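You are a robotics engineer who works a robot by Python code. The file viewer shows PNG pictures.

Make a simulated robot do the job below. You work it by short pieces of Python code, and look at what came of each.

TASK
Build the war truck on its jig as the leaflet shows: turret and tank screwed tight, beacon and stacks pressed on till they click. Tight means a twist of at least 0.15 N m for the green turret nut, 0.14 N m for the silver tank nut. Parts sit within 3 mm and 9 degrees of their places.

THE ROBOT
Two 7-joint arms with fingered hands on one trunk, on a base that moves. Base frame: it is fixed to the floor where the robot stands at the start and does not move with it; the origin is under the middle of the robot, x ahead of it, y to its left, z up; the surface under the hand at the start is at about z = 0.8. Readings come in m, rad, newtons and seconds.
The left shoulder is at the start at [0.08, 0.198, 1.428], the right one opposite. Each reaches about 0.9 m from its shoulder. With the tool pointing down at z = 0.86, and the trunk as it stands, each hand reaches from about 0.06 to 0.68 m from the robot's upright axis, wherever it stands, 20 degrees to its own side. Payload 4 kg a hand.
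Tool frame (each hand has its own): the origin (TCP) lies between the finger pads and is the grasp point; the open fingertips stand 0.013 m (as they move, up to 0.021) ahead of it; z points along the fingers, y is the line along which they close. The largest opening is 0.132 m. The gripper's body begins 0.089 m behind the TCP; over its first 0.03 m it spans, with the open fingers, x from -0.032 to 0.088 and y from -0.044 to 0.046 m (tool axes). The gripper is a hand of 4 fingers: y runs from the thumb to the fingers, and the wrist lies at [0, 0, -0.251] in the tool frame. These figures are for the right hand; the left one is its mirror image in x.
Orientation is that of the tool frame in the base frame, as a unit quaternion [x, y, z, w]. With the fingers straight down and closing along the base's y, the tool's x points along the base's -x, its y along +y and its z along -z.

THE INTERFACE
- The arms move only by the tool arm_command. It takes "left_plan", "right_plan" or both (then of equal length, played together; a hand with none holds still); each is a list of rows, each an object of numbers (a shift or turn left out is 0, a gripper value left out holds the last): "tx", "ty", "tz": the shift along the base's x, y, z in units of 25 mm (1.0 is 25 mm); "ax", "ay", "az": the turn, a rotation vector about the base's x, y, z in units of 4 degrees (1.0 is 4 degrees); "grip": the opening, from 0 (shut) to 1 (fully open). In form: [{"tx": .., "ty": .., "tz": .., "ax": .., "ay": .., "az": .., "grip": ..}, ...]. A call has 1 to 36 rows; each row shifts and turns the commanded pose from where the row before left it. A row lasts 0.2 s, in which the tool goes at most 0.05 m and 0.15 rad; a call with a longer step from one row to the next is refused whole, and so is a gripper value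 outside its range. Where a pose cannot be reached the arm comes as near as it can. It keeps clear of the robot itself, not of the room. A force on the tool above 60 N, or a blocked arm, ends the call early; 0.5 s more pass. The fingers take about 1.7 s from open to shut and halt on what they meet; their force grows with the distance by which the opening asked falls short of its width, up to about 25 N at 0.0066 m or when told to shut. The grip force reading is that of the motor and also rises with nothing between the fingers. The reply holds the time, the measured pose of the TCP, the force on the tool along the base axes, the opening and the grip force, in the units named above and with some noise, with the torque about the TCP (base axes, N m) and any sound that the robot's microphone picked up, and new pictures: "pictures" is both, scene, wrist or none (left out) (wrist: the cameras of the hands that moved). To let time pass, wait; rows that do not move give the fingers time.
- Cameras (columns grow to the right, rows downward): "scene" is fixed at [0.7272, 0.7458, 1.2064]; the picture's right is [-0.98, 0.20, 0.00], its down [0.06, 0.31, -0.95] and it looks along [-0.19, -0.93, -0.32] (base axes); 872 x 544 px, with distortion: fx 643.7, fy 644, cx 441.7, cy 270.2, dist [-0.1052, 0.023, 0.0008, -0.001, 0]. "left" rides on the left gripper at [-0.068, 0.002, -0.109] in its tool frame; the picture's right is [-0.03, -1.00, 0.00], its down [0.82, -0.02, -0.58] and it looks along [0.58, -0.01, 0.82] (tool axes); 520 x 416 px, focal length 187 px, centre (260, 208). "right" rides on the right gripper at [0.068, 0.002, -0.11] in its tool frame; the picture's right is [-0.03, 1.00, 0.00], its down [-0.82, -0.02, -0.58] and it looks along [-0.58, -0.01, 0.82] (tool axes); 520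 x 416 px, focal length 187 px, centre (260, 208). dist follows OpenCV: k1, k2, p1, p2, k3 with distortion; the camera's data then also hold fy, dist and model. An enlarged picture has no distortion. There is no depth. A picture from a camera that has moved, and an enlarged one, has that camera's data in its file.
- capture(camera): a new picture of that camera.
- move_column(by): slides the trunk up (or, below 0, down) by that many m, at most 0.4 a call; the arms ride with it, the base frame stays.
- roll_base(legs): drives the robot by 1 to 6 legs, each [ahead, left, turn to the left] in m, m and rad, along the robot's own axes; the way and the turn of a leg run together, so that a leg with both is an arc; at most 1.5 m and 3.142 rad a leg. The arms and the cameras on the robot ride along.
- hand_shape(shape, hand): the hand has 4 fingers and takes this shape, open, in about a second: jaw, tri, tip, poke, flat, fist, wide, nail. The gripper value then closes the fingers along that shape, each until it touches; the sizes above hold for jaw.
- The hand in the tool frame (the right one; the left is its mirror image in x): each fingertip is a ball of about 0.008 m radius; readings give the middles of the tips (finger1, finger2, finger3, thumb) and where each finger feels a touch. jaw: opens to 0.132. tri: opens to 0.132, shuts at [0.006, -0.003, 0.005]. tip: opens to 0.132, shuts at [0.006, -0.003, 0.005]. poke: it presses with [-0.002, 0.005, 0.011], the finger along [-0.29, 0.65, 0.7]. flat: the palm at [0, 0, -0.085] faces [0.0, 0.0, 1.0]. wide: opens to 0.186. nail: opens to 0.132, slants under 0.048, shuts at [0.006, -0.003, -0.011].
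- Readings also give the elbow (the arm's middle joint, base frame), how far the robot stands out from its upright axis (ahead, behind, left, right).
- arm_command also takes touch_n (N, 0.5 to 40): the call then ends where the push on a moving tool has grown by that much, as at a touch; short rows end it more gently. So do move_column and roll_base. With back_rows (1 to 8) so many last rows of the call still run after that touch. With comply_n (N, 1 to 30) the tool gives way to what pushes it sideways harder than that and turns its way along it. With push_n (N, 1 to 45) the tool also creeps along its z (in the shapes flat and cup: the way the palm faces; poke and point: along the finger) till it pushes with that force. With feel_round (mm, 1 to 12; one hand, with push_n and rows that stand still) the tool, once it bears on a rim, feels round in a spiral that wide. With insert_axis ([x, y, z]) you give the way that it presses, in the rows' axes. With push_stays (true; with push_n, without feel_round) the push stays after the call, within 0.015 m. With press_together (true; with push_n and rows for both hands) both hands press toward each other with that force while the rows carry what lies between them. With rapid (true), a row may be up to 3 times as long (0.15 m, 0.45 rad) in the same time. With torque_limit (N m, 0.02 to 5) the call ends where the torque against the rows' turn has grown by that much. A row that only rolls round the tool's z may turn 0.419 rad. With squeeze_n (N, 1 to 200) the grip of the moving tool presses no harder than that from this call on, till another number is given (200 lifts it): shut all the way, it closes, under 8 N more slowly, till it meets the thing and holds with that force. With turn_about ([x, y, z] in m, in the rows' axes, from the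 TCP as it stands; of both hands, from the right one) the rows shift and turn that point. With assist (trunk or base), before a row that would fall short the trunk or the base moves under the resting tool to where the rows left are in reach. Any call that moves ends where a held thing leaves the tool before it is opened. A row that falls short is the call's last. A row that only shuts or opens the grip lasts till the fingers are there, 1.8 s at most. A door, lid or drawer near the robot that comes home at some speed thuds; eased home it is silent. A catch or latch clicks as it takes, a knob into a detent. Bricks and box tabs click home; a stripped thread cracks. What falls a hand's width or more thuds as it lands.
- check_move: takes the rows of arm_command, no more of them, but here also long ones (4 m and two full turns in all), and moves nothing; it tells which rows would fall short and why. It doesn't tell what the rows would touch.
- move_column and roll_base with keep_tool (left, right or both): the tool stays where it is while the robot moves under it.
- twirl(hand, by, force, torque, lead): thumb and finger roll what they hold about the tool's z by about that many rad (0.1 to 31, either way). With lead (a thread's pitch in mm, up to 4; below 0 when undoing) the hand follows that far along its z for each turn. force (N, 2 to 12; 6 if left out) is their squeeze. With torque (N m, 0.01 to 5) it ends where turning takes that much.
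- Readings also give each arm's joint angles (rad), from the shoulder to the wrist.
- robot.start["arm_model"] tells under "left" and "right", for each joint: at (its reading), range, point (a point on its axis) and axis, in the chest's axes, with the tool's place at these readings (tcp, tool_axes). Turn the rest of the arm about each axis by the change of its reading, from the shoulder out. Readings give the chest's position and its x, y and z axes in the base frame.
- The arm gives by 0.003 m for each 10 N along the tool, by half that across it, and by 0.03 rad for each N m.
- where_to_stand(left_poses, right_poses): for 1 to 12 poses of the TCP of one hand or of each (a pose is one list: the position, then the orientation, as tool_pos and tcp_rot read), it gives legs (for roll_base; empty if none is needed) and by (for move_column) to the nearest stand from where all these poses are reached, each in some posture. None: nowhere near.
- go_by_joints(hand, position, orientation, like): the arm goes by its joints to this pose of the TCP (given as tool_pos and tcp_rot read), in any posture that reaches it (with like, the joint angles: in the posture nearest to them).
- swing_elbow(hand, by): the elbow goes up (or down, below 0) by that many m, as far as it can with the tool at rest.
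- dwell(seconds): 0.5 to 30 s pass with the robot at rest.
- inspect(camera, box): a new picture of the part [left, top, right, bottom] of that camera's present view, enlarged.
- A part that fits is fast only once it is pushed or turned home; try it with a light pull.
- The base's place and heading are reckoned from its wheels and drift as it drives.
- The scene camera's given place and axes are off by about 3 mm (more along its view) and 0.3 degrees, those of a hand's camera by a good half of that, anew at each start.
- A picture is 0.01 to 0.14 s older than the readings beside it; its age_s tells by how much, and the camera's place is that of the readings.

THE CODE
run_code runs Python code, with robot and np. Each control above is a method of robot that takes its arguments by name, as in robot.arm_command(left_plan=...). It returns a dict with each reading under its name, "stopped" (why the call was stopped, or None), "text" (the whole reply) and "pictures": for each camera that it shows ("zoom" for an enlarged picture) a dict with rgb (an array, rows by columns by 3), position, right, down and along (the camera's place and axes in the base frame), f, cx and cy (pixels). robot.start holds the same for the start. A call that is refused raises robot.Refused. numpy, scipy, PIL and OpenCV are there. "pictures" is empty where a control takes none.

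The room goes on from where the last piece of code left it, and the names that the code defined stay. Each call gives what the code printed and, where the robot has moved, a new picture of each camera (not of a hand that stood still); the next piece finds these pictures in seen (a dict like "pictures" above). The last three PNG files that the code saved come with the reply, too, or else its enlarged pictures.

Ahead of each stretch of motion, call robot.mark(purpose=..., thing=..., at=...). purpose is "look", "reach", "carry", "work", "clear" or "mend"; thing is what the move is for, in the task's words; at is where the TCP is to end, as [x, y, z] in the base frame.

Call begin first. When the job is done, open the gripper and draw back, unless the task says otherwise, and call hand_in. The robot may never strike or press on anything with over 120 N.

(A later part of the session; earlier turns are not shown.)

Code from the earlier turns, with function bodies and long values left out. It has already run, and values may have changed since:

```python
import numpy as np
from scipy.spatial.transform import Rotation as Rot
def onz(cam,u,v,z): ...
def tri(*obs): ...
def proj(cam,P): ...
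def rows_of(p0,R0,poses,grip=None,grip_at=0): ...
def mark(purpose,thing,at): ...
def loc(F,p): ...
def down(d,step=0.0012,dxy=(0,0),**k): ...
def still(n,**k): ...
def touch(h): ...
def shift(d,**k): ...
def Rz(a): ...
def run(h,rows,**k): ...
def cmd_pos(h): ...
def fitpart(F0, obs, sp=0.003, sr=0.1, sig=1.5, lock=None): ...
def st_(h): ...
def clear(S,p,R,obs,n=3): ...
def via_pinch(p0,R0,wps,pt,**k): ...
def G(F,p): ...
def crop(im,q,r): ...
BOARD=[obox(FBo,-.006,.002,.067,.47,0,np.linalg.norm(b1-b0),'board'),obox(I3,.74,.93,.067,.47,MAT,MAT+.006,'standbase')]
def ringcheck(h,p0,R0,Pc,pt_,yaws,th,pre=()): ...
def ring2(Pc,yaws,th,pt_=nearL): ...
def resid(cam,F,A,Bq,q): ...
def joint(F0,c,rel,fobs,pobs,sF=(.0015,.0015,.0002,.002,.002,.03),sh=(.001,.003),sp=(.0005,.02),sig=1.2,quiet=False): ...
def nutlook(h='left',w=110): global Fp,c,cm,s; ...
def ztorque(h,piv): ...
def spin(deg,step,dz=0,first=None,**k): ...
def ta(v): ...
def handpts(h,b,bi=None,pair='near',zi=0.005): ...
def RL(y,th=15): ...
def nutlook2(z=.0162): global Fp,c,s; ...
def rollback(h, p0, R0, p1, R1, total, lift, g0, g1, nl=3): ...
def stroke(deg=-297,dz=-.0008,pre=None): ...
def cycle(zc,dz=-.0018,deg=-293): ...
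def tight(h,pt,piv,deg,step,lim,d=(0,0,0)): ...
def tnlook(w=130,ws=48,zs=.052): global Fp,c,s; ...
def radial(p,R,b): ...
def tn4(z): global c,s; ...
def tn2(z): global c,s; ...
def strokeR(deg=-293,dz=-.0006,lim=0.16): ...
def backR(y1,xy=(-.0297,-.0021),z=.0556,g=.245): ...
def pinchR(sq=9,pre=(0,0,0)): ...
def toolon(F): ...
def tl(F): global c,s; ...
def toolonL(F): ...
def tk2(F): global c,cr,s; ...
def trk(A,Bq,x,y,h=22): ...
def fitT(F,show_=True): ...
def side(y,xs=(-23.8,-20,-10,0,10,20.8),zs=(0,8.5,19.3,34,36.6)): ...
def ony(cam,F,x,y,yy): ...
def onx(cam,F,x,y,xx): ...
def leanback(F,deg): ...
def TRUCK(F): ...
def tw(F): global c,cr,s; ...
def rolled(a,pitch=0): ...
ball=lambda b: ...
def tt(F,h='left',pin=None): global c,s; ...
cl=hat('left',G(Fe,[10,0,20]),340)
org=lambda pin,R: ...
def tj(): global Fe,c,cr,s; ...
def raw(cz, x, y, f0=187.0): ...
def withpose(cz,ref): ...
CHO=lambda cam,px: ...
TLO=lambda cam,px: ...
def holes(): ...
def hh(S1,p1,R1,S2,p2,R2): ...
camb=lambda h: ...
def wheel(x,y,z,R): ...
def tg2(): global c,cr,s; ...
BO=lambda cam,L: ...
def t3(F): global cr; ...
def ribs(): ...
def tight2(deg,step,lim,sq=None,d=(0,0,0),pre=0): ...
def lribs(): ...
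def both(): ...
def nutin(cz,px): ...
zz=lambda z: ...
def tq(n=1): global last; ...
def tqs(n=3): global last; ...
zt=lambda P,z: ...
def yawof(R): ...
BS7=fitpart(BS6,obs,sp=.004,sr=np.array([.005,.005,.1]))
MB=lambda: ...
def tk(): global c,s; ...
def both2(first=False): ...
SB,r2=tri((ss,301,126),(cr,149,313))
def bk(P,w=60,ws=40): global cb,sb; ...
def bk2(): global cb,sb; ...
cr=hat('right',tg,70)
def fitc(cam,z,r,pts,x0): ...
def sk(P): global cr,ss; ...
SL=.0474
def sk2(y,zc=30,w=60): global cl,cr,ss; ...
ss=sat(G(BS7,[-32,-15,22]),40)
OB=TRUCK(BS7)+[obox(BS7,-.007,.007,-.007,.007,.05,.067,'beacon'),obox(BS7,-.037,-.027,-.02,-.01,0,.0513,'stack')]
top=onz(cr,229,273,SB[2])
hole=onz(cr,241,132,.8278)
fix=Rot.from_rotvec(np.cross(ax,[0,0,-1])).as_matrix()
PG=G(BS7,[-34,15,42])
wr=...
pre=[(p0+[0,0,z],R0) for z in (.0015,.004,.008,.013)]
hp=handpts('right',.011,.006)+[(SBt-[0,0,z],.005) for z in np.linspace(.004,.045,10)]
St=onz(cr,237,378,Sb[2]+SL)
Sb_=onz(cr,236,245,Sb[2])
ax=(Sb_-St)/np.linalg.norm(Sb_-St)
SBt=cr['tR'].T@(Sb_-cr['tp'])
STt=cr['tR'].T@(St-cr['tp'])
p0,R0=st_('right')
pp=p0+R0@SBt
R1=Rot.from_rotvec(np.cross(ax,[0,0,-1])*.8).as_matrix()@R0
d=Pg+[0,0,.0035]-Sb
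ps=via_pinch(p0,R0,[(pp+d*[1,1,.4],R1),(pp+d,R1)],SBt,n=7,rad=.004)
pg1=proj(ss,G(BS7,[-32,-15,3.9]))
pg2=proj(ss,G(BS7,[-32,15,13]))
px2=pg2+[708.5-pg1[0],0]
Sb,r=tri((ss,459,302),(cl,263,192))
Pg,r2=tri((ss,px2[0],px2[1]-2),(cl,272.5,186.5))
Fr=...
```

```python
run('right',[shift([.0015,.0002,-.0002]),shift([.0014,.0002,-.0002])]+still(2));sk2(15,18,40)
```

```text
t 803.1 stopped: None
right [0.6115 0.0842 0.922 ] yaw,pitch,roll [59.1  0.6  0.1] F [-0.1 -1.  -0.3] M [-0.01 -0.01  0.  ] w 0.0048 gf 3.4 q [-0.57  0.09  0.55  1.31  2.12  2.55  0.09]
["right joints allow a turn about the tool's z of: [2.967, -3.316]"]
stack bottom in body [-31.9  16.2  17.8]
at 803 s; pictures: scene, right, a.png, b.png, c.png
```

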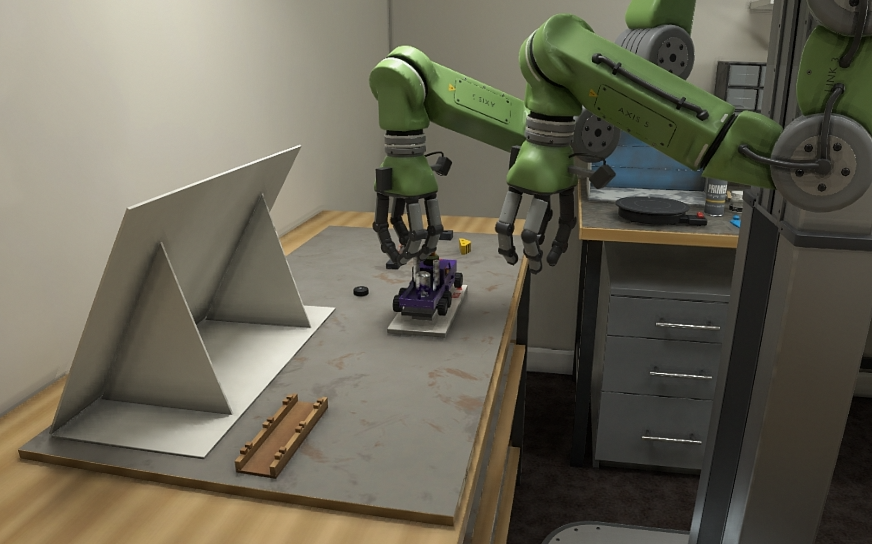

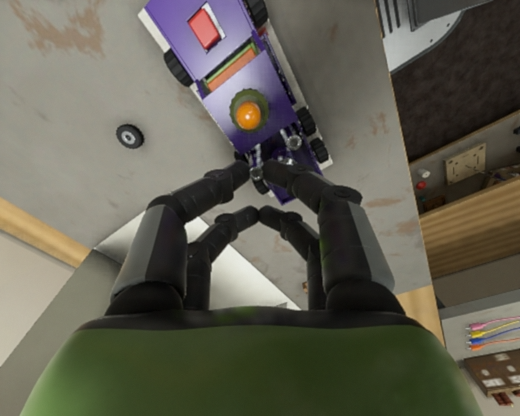

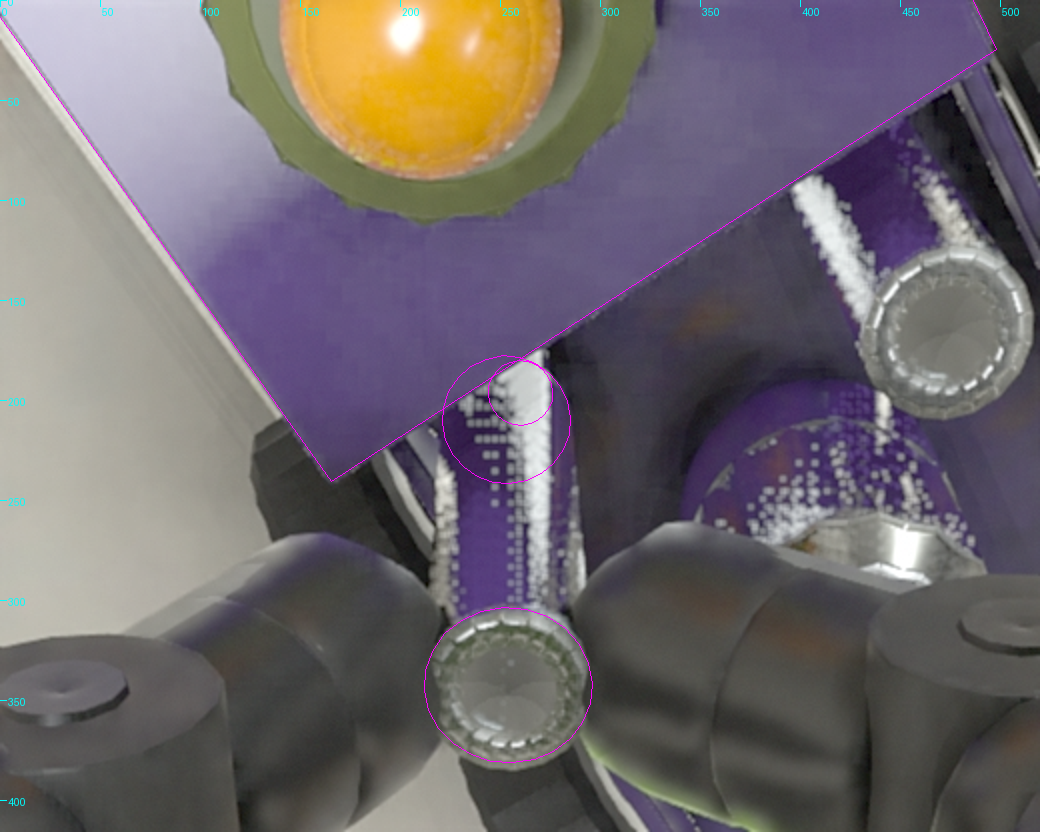

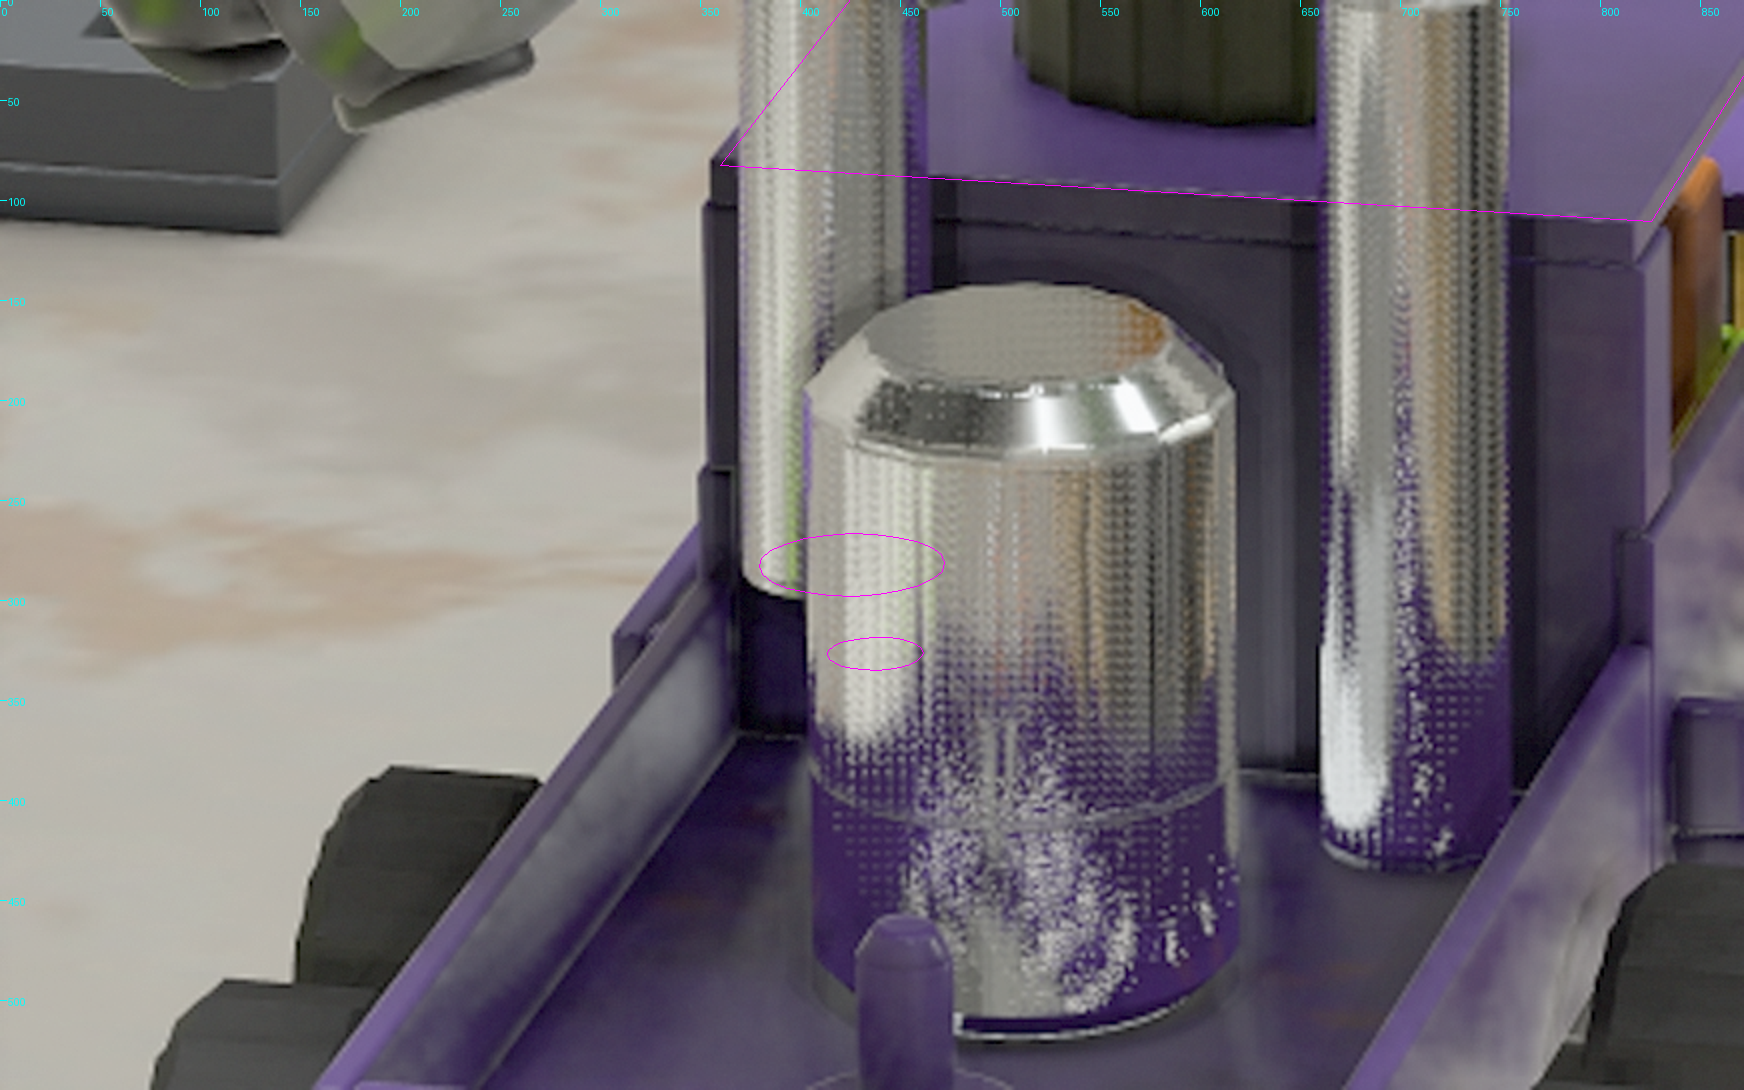

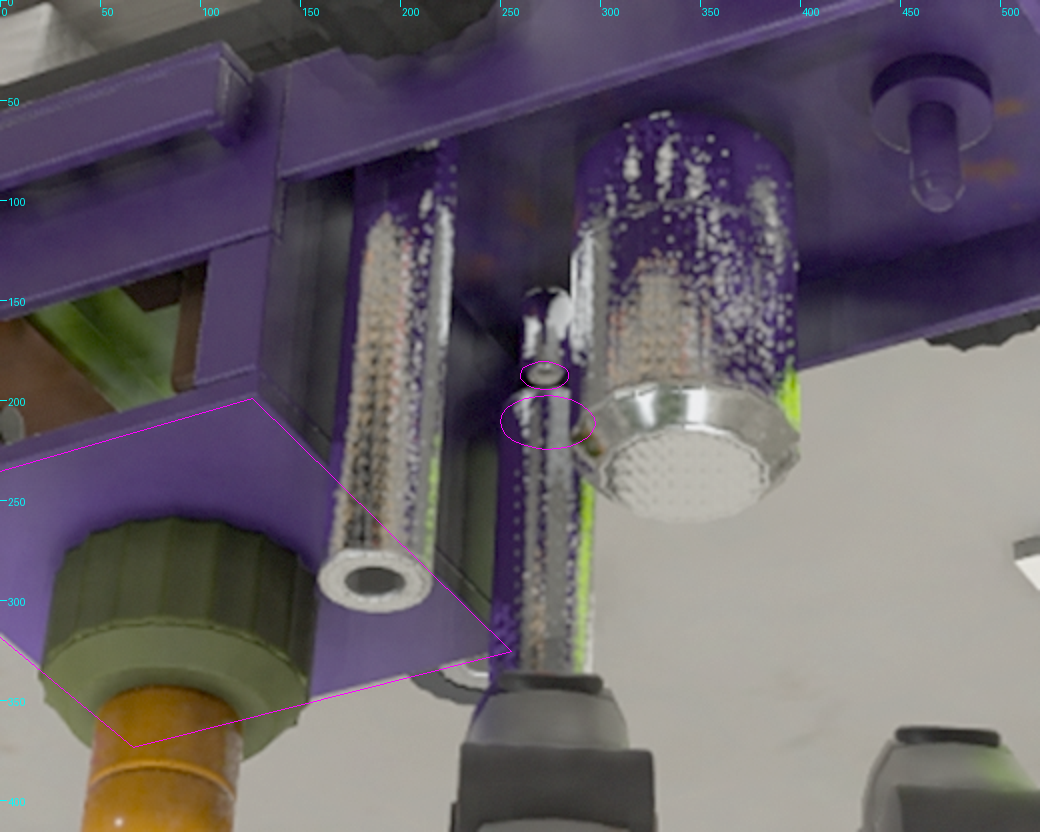

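```python
run('right',down(.0028,step=.0014)+still(1),touch_n=2);sk2(15,18,40)
```

```text
t 804.0 stopped: None
right [0.6117 0.0834 0.9176] yaw,pitch,roll [59.1  0.6  0.1] F [ 0.2 -1.   0.5] M [ 0.01  0.01 -0.02] w 0.0048 gf 4.2 q [-0.57  0.1   0.53  1.31  2.14  2.53  0.11]
["right joints allow a turn about the tool's z of: [2.967, -3.316]"]
stack bottom in body [-31.   16.5  12.8]
at 804 s; pictures: scene, right, a.png, b.png, c.png
```

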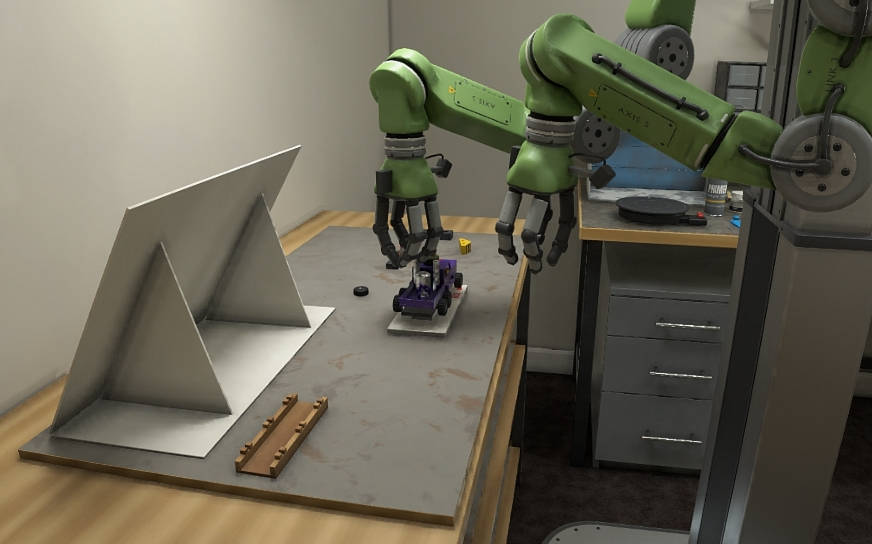

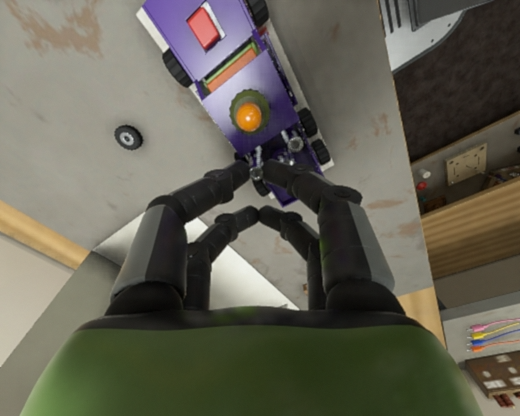

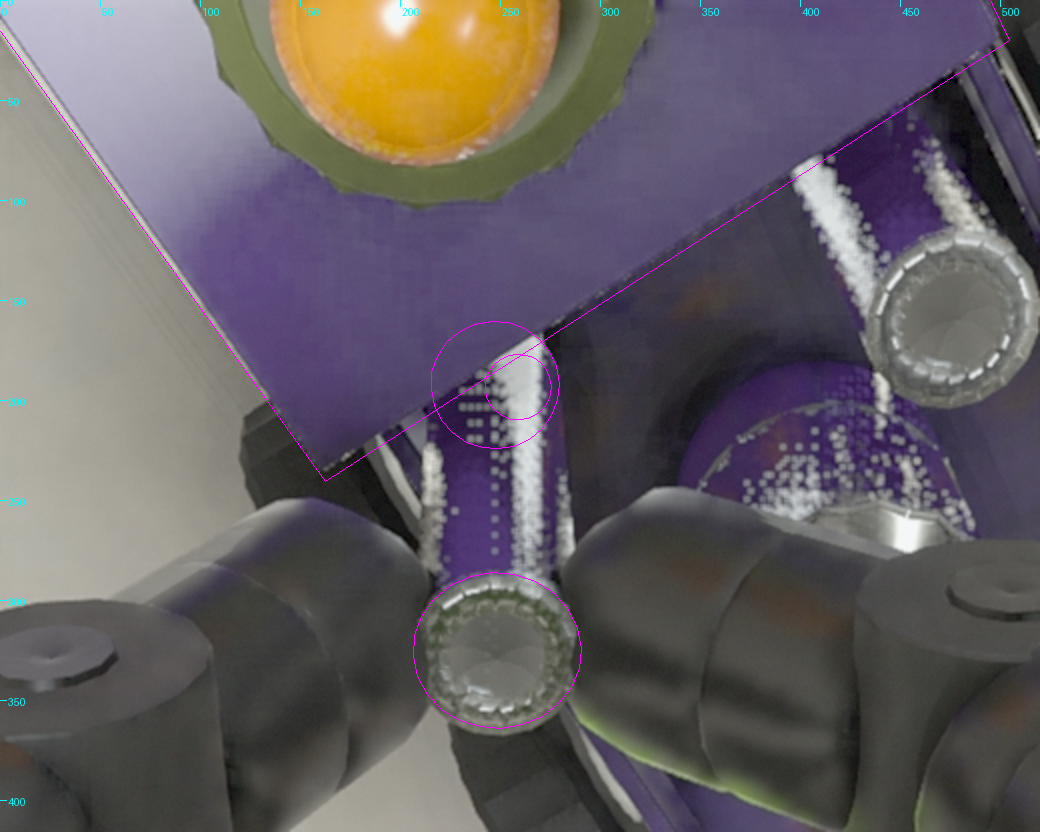

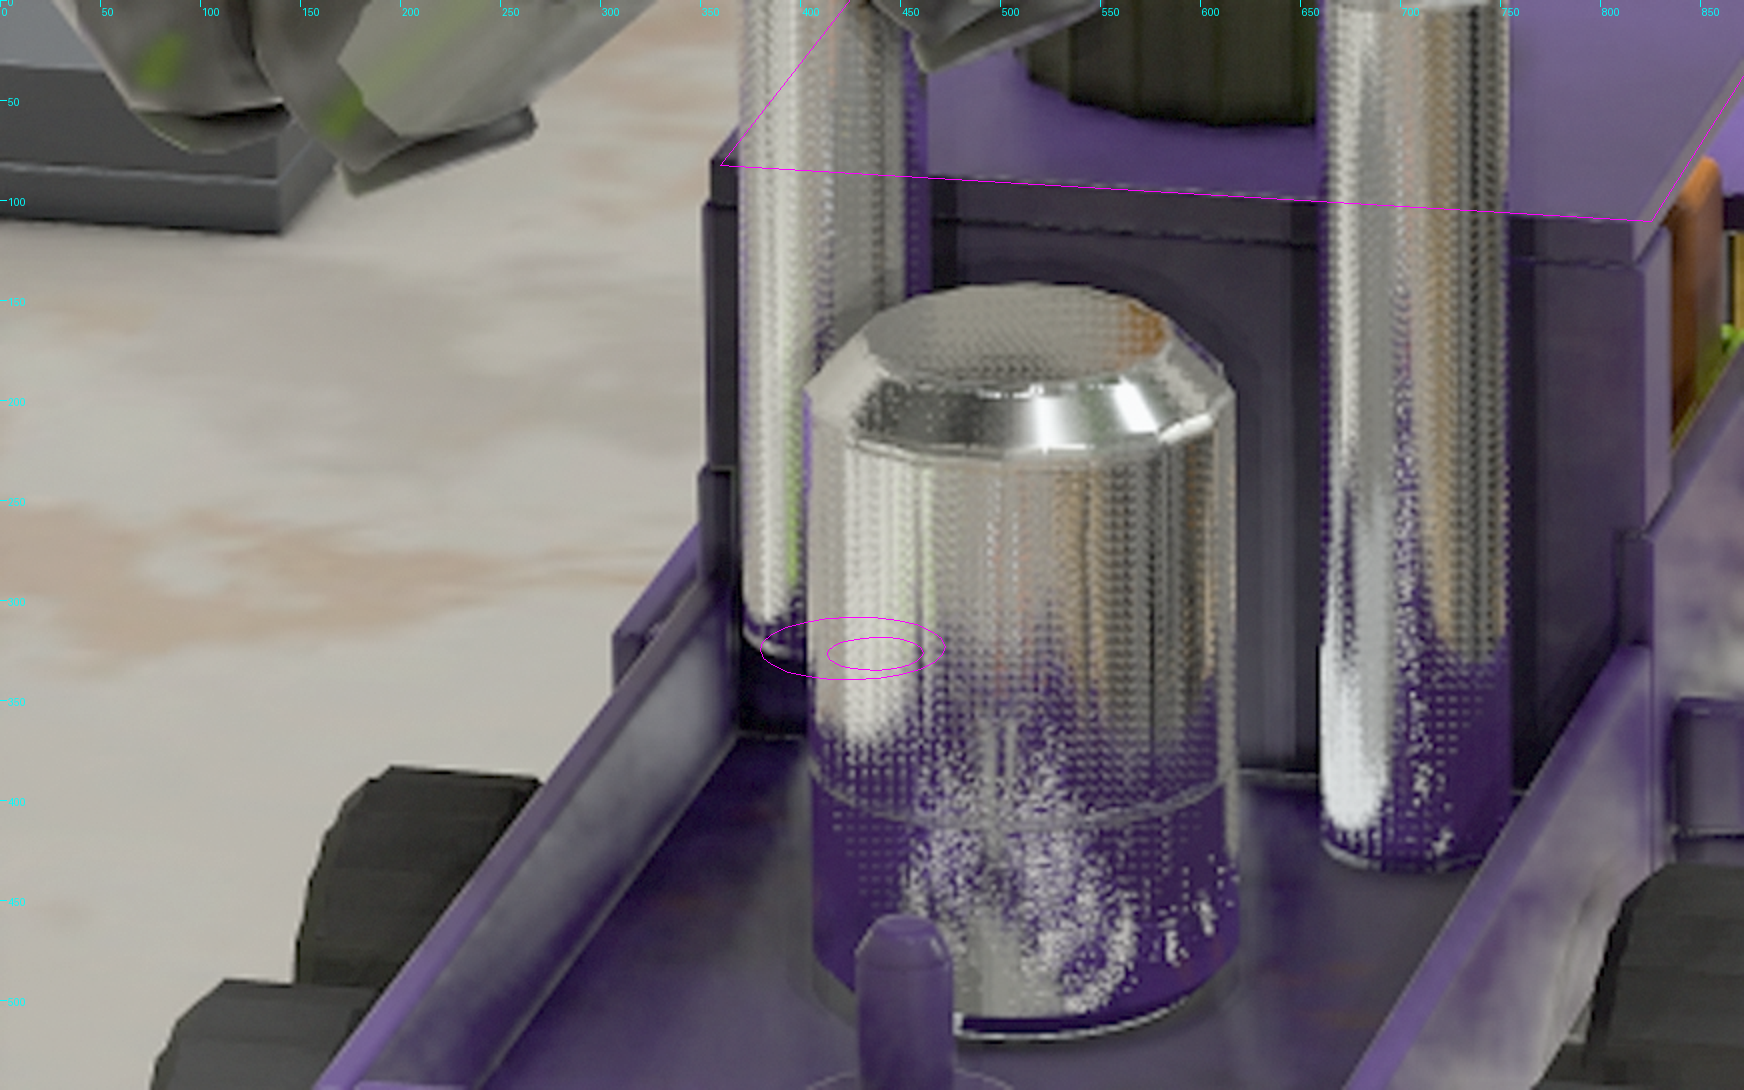

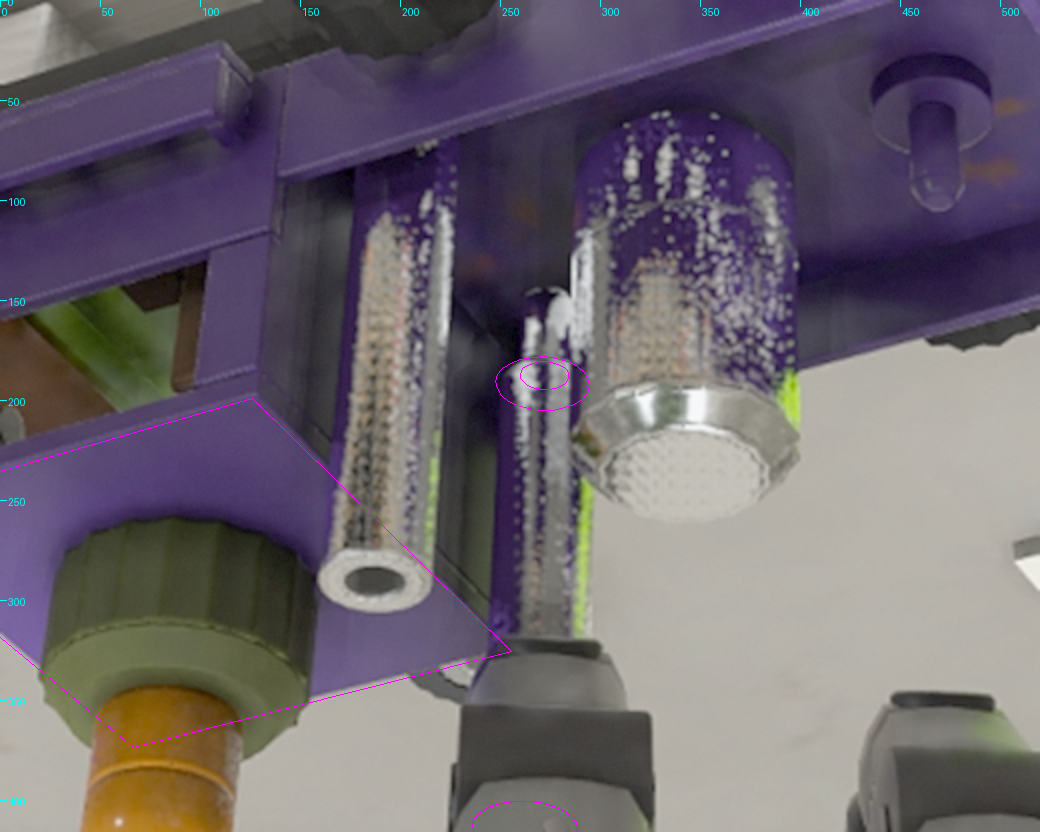

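```python
run('right',down(.0066,step=.0011,dxy=(-.0004,0)),touch_n=2.5,squeeze_n=6);touch('right');sk2(15,26,44)
```

```text
t 805.3 stopped: stopped in row 4 (right hand): the force on the tool changed by as much as was asked; the commanded pose now lies on the row's line, as far along as the tool got
right [0.6107 0.0845 0.9158] yaw,pitch,roll [59.1  0.6  0.1] F [-0.1  0.4  1.2] M [-0.05  0.06 -0.02] w 0.0038 gf 6.1 q [-0.57  0.09  0.53  1.31  2.14  2.53  0.11]
["right joints allow a turn about the tool's z of: [2.967, -3.316]", "stopped in row 4 (right hand): the force on the tool changed by as much as was asked; the commanded pose now lies on the row's line, as far along as the tool got"]
[[0.0179, 0.0099, 0.0061], [-0.0172, 0.0063, 0.0042], [-0.0175, -0.0068, 0.0035], [0.0183, -0.0109, 0.0049]] ['right_touch: [[0.0189, 0.0055, 0.0061], -, -, [0.0185, -0.005, 0.0065]]']
stack bottom in body [-31.2  15.4  11.8]
at 805 s; pictures: scene, a.png, b.png, c.png
```

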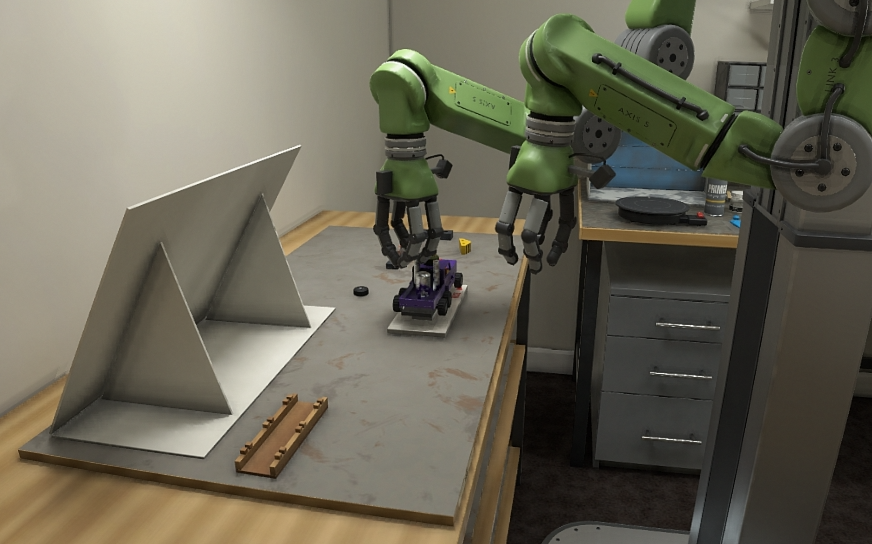

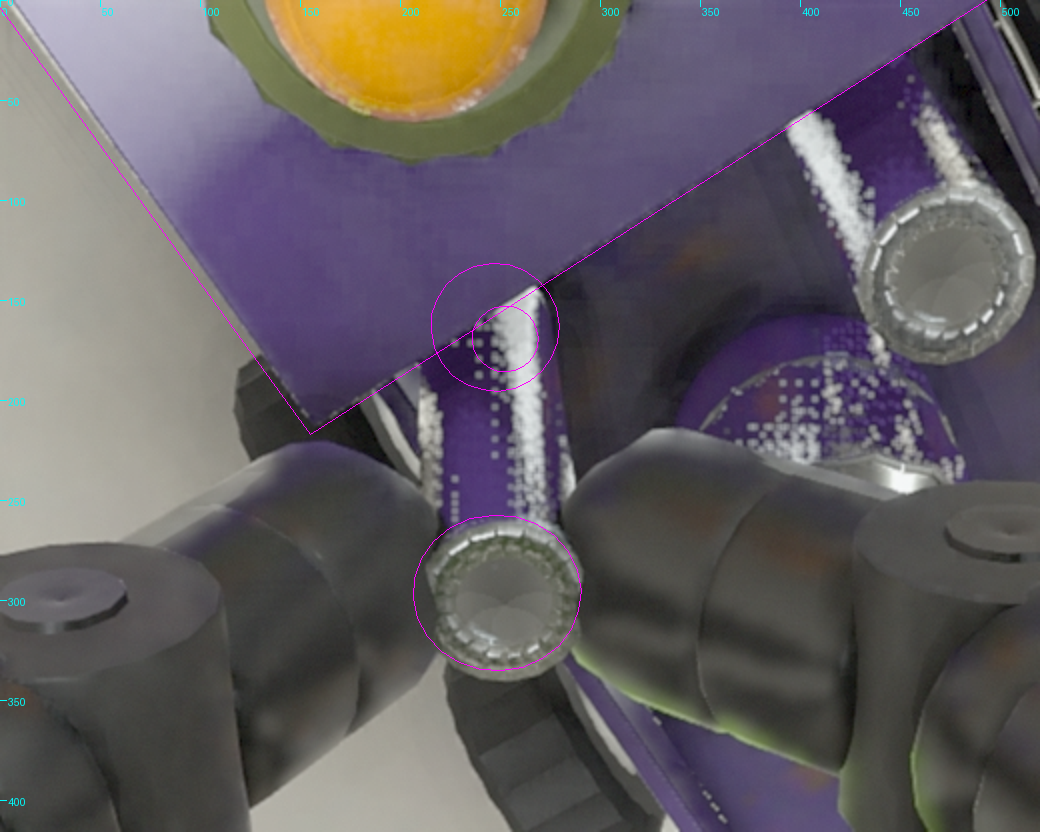

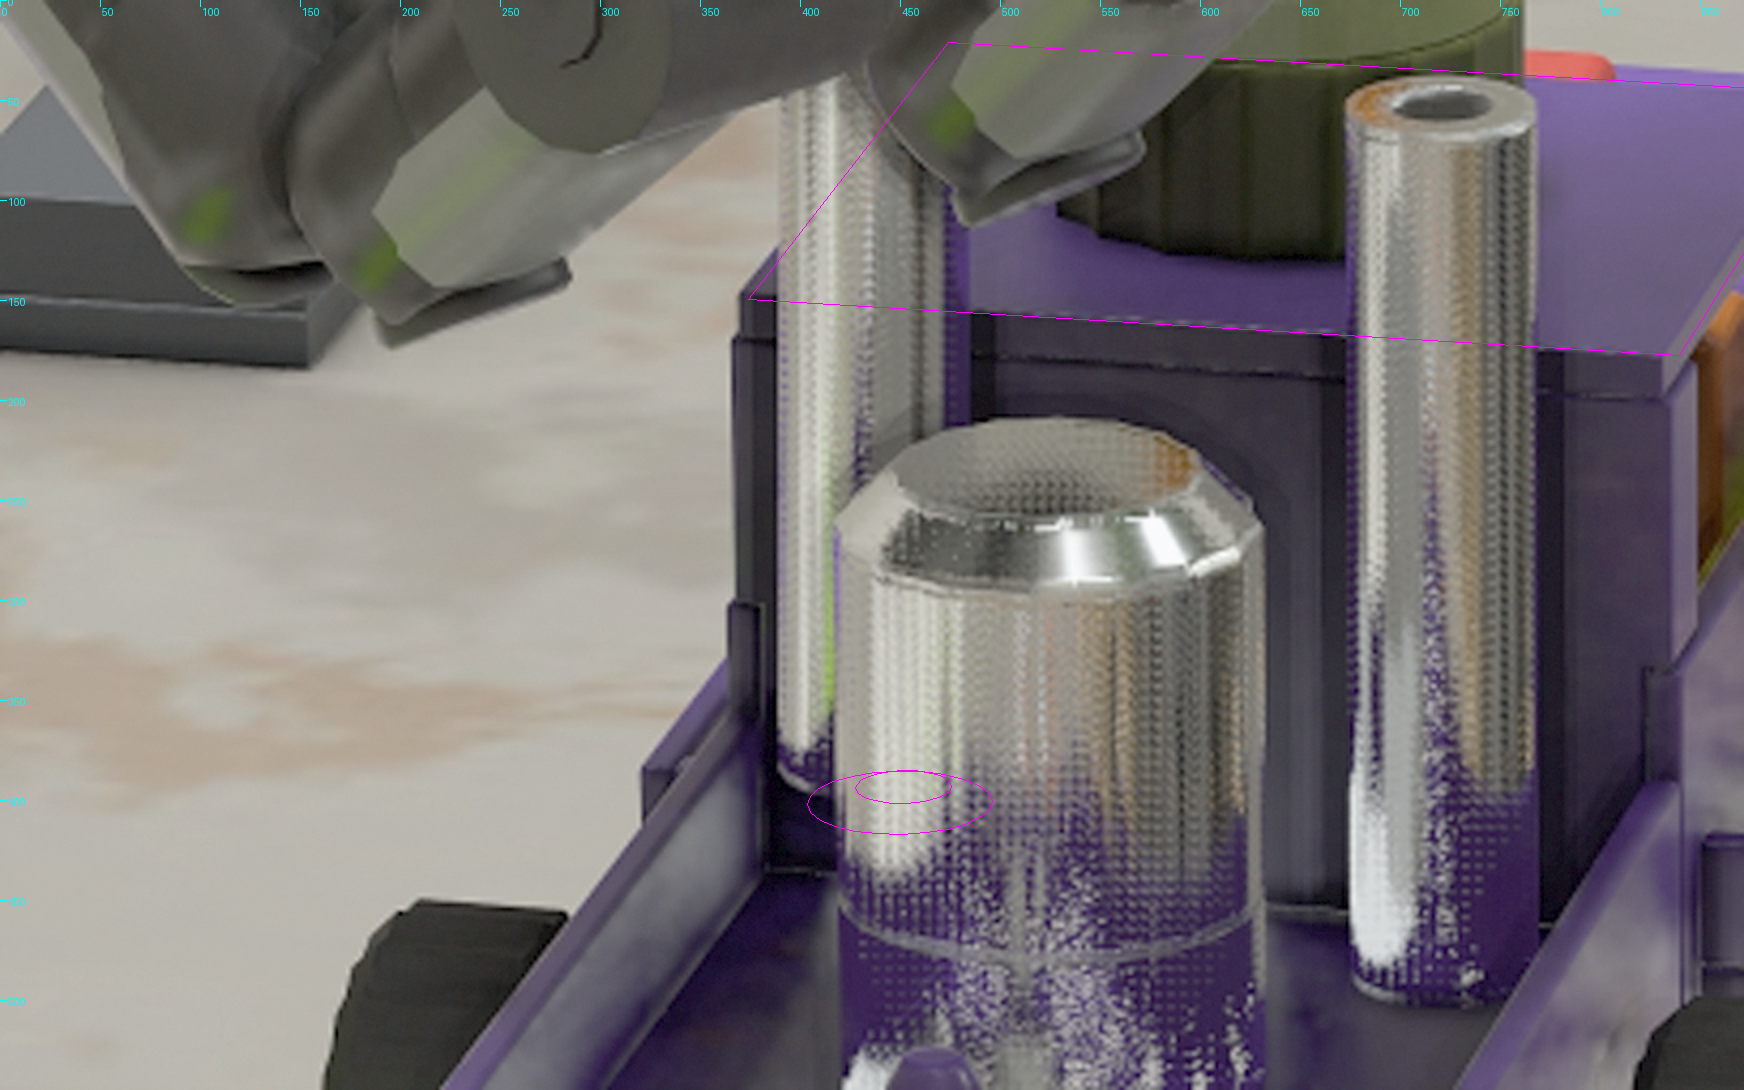

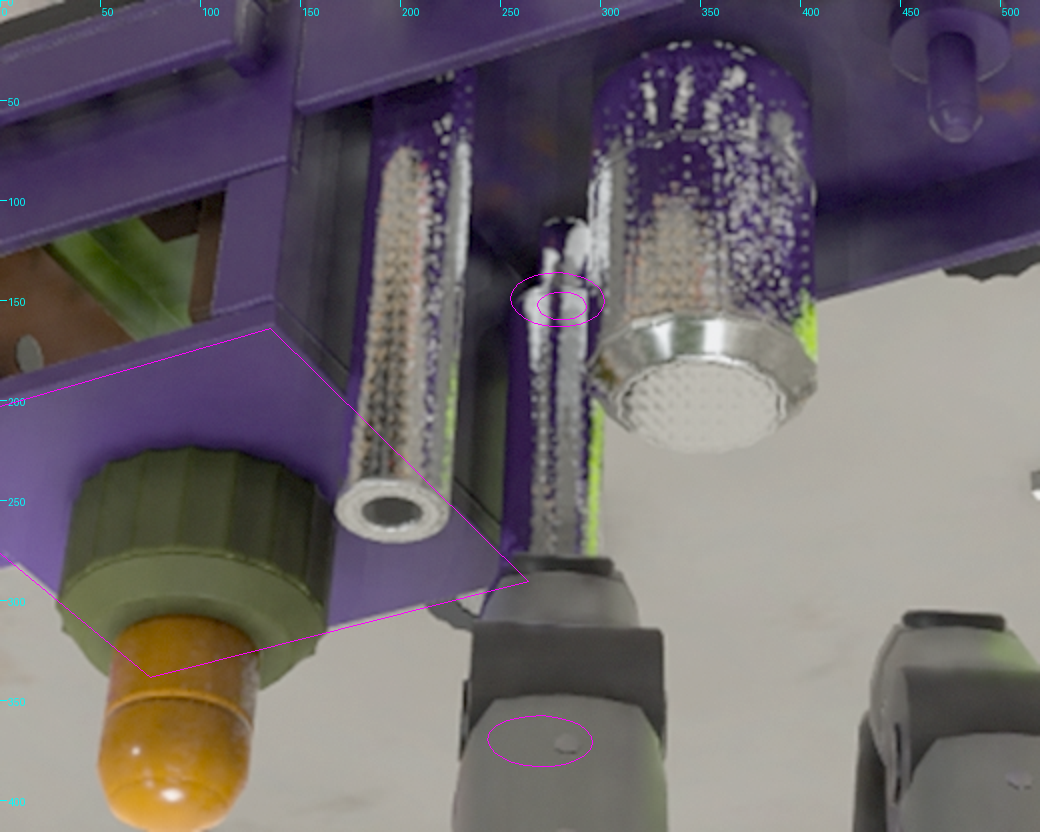

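```python
run('right',[shift([0,0,.0012]),shift([-.0003,.0009,.0005])]+still(2));touch('right');sk2(15,26,44)
```

```text
t 806.1 stopped: None
right [0.6112 0.0851 0.9177] yaw,pitch,roll [59.1  0.6  0.1] F [ 0.5 -0.8 -1.1] M [0.   0.   0.02] w 0.0038 gf 6.2 q [-0.58  0.09  0.54  1.31  2.13  2.54  0.11]
["right joints allow a turn about the tool's z of: [2.967, -3.316]"]
[[0.0179, 0.0099, 0.0061], [-0.0172, 0.0063, 0.0042], [-0.0175, -0.0068, 0.0035], [0.0183, -0.0109, 0.0049]] ['right_touch: [[0.0188, 0.0055, 0.0062], -, -, [0.0179, -0.0049, 0.0043]]']
stack bottom in body [-32.6  15.9  13.9]
at 806 s; pictures: scene, a.png, b.png, c.png
```

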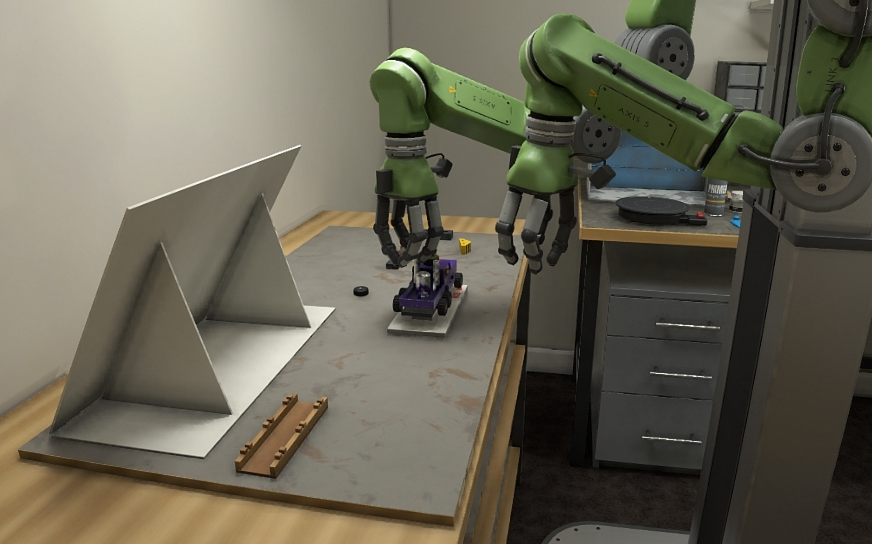

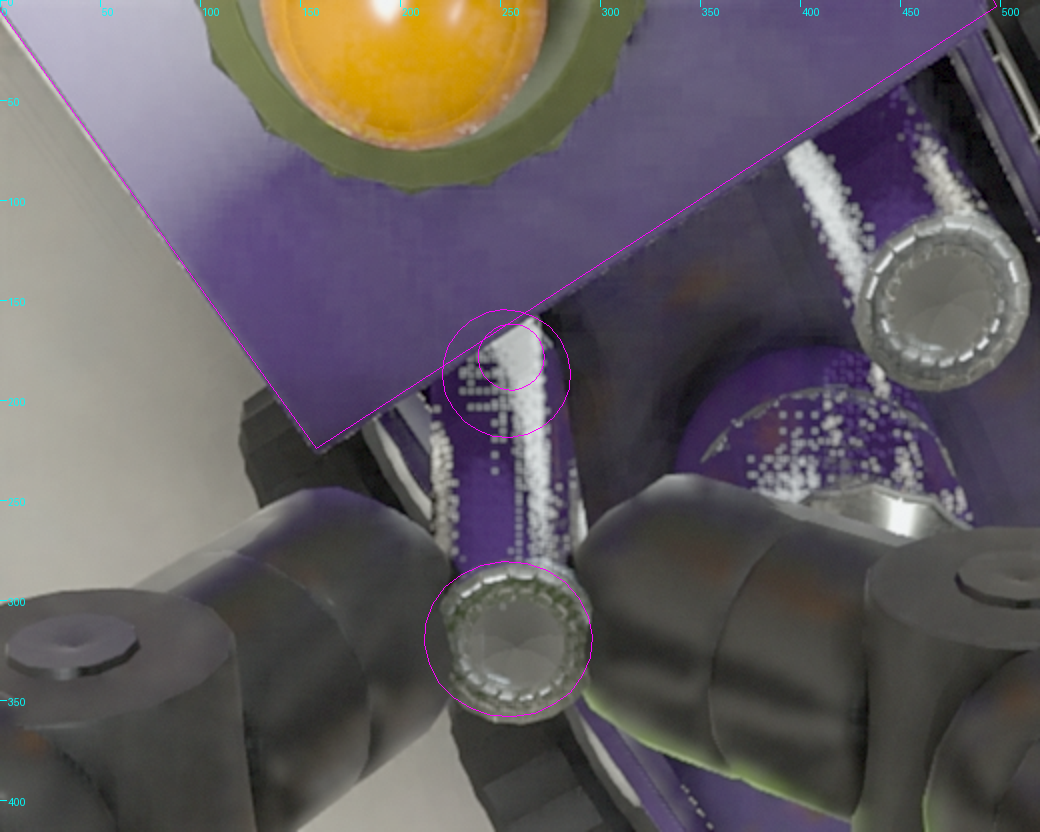

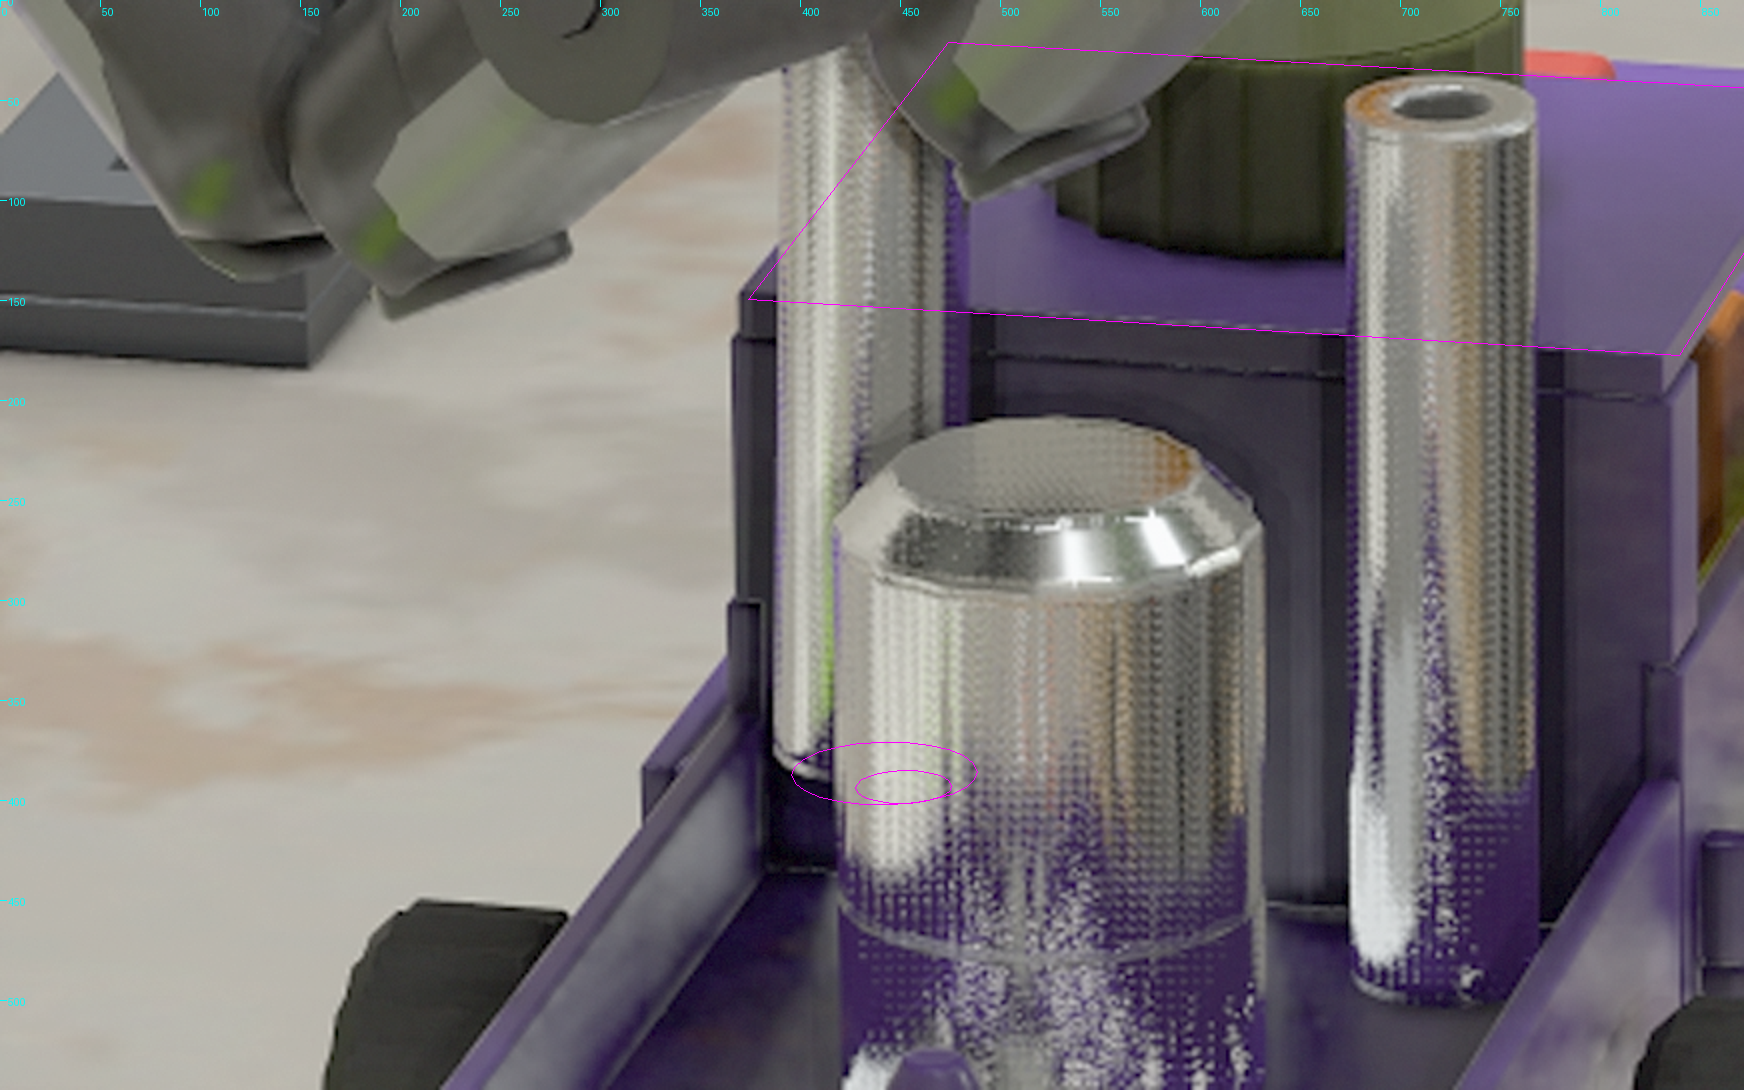

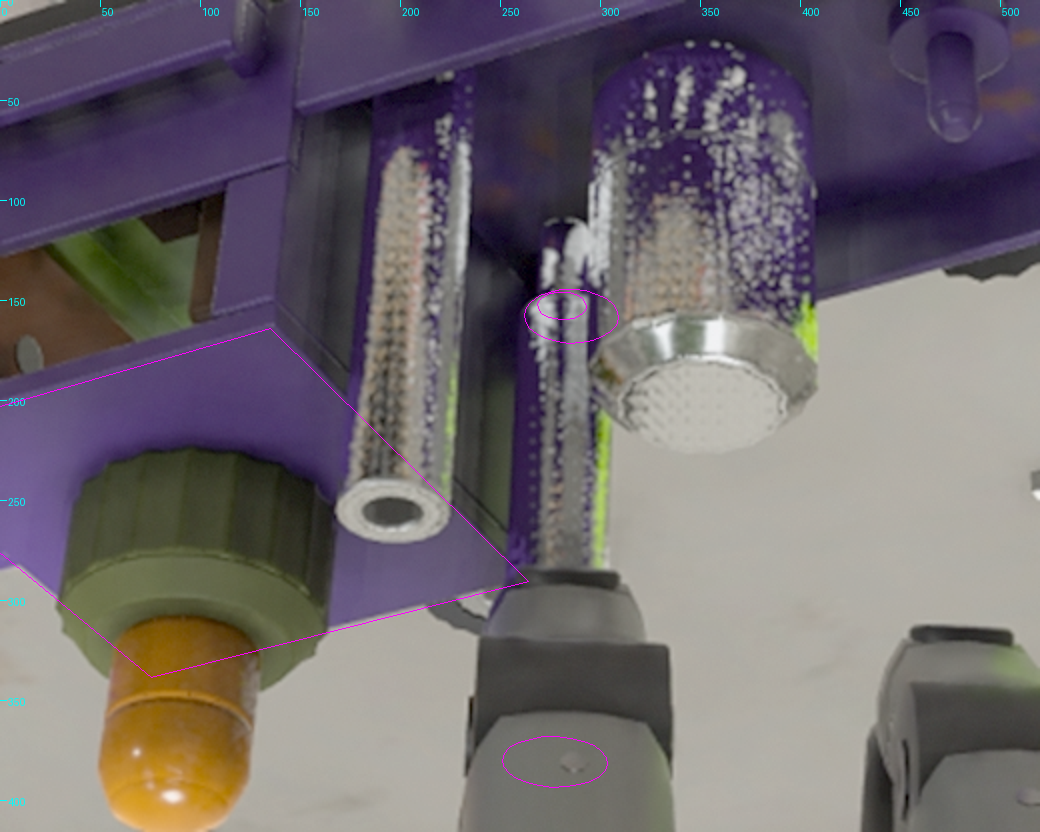

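```python
run('right',[shift([-.0008,.0002,-.0002]),dict(tx=0.)]+down(.0072,step=.0011),touch_n=2.5);touch('right');sk2(15,26,44)
```

```text
t 808.3 stopped: None
right [0.6109 0.0854 0.9119] yaw,pitch,roll [59.1  0.6  0.1] F [ 0.4 -0.  -0.3] M [0.01 0.03 0.03] w 0.0036 gf 5.7 q [-0.58  0.1   0.51  1.32  2.16  2.51  0.13]
["right joints allow a turn about the tool's z of: [2.967, -3.316]"]
[[0.0179, 0.0099, 0.0061], [-0.0172, 0.0063, 0.0042], [-0.0175, -0.0068, 0.0035], [0.0183, -0.0109, 0.0049]] ['right_touch: [[0.0187, 0.0037, 0.0058], -, -, [0.0181, -0.0044, 0.0051]]']
stack bottom in body [-33.   14.9   7.4]
at 808 s; pictures: scene, right, a.png, b.png, c.png
```

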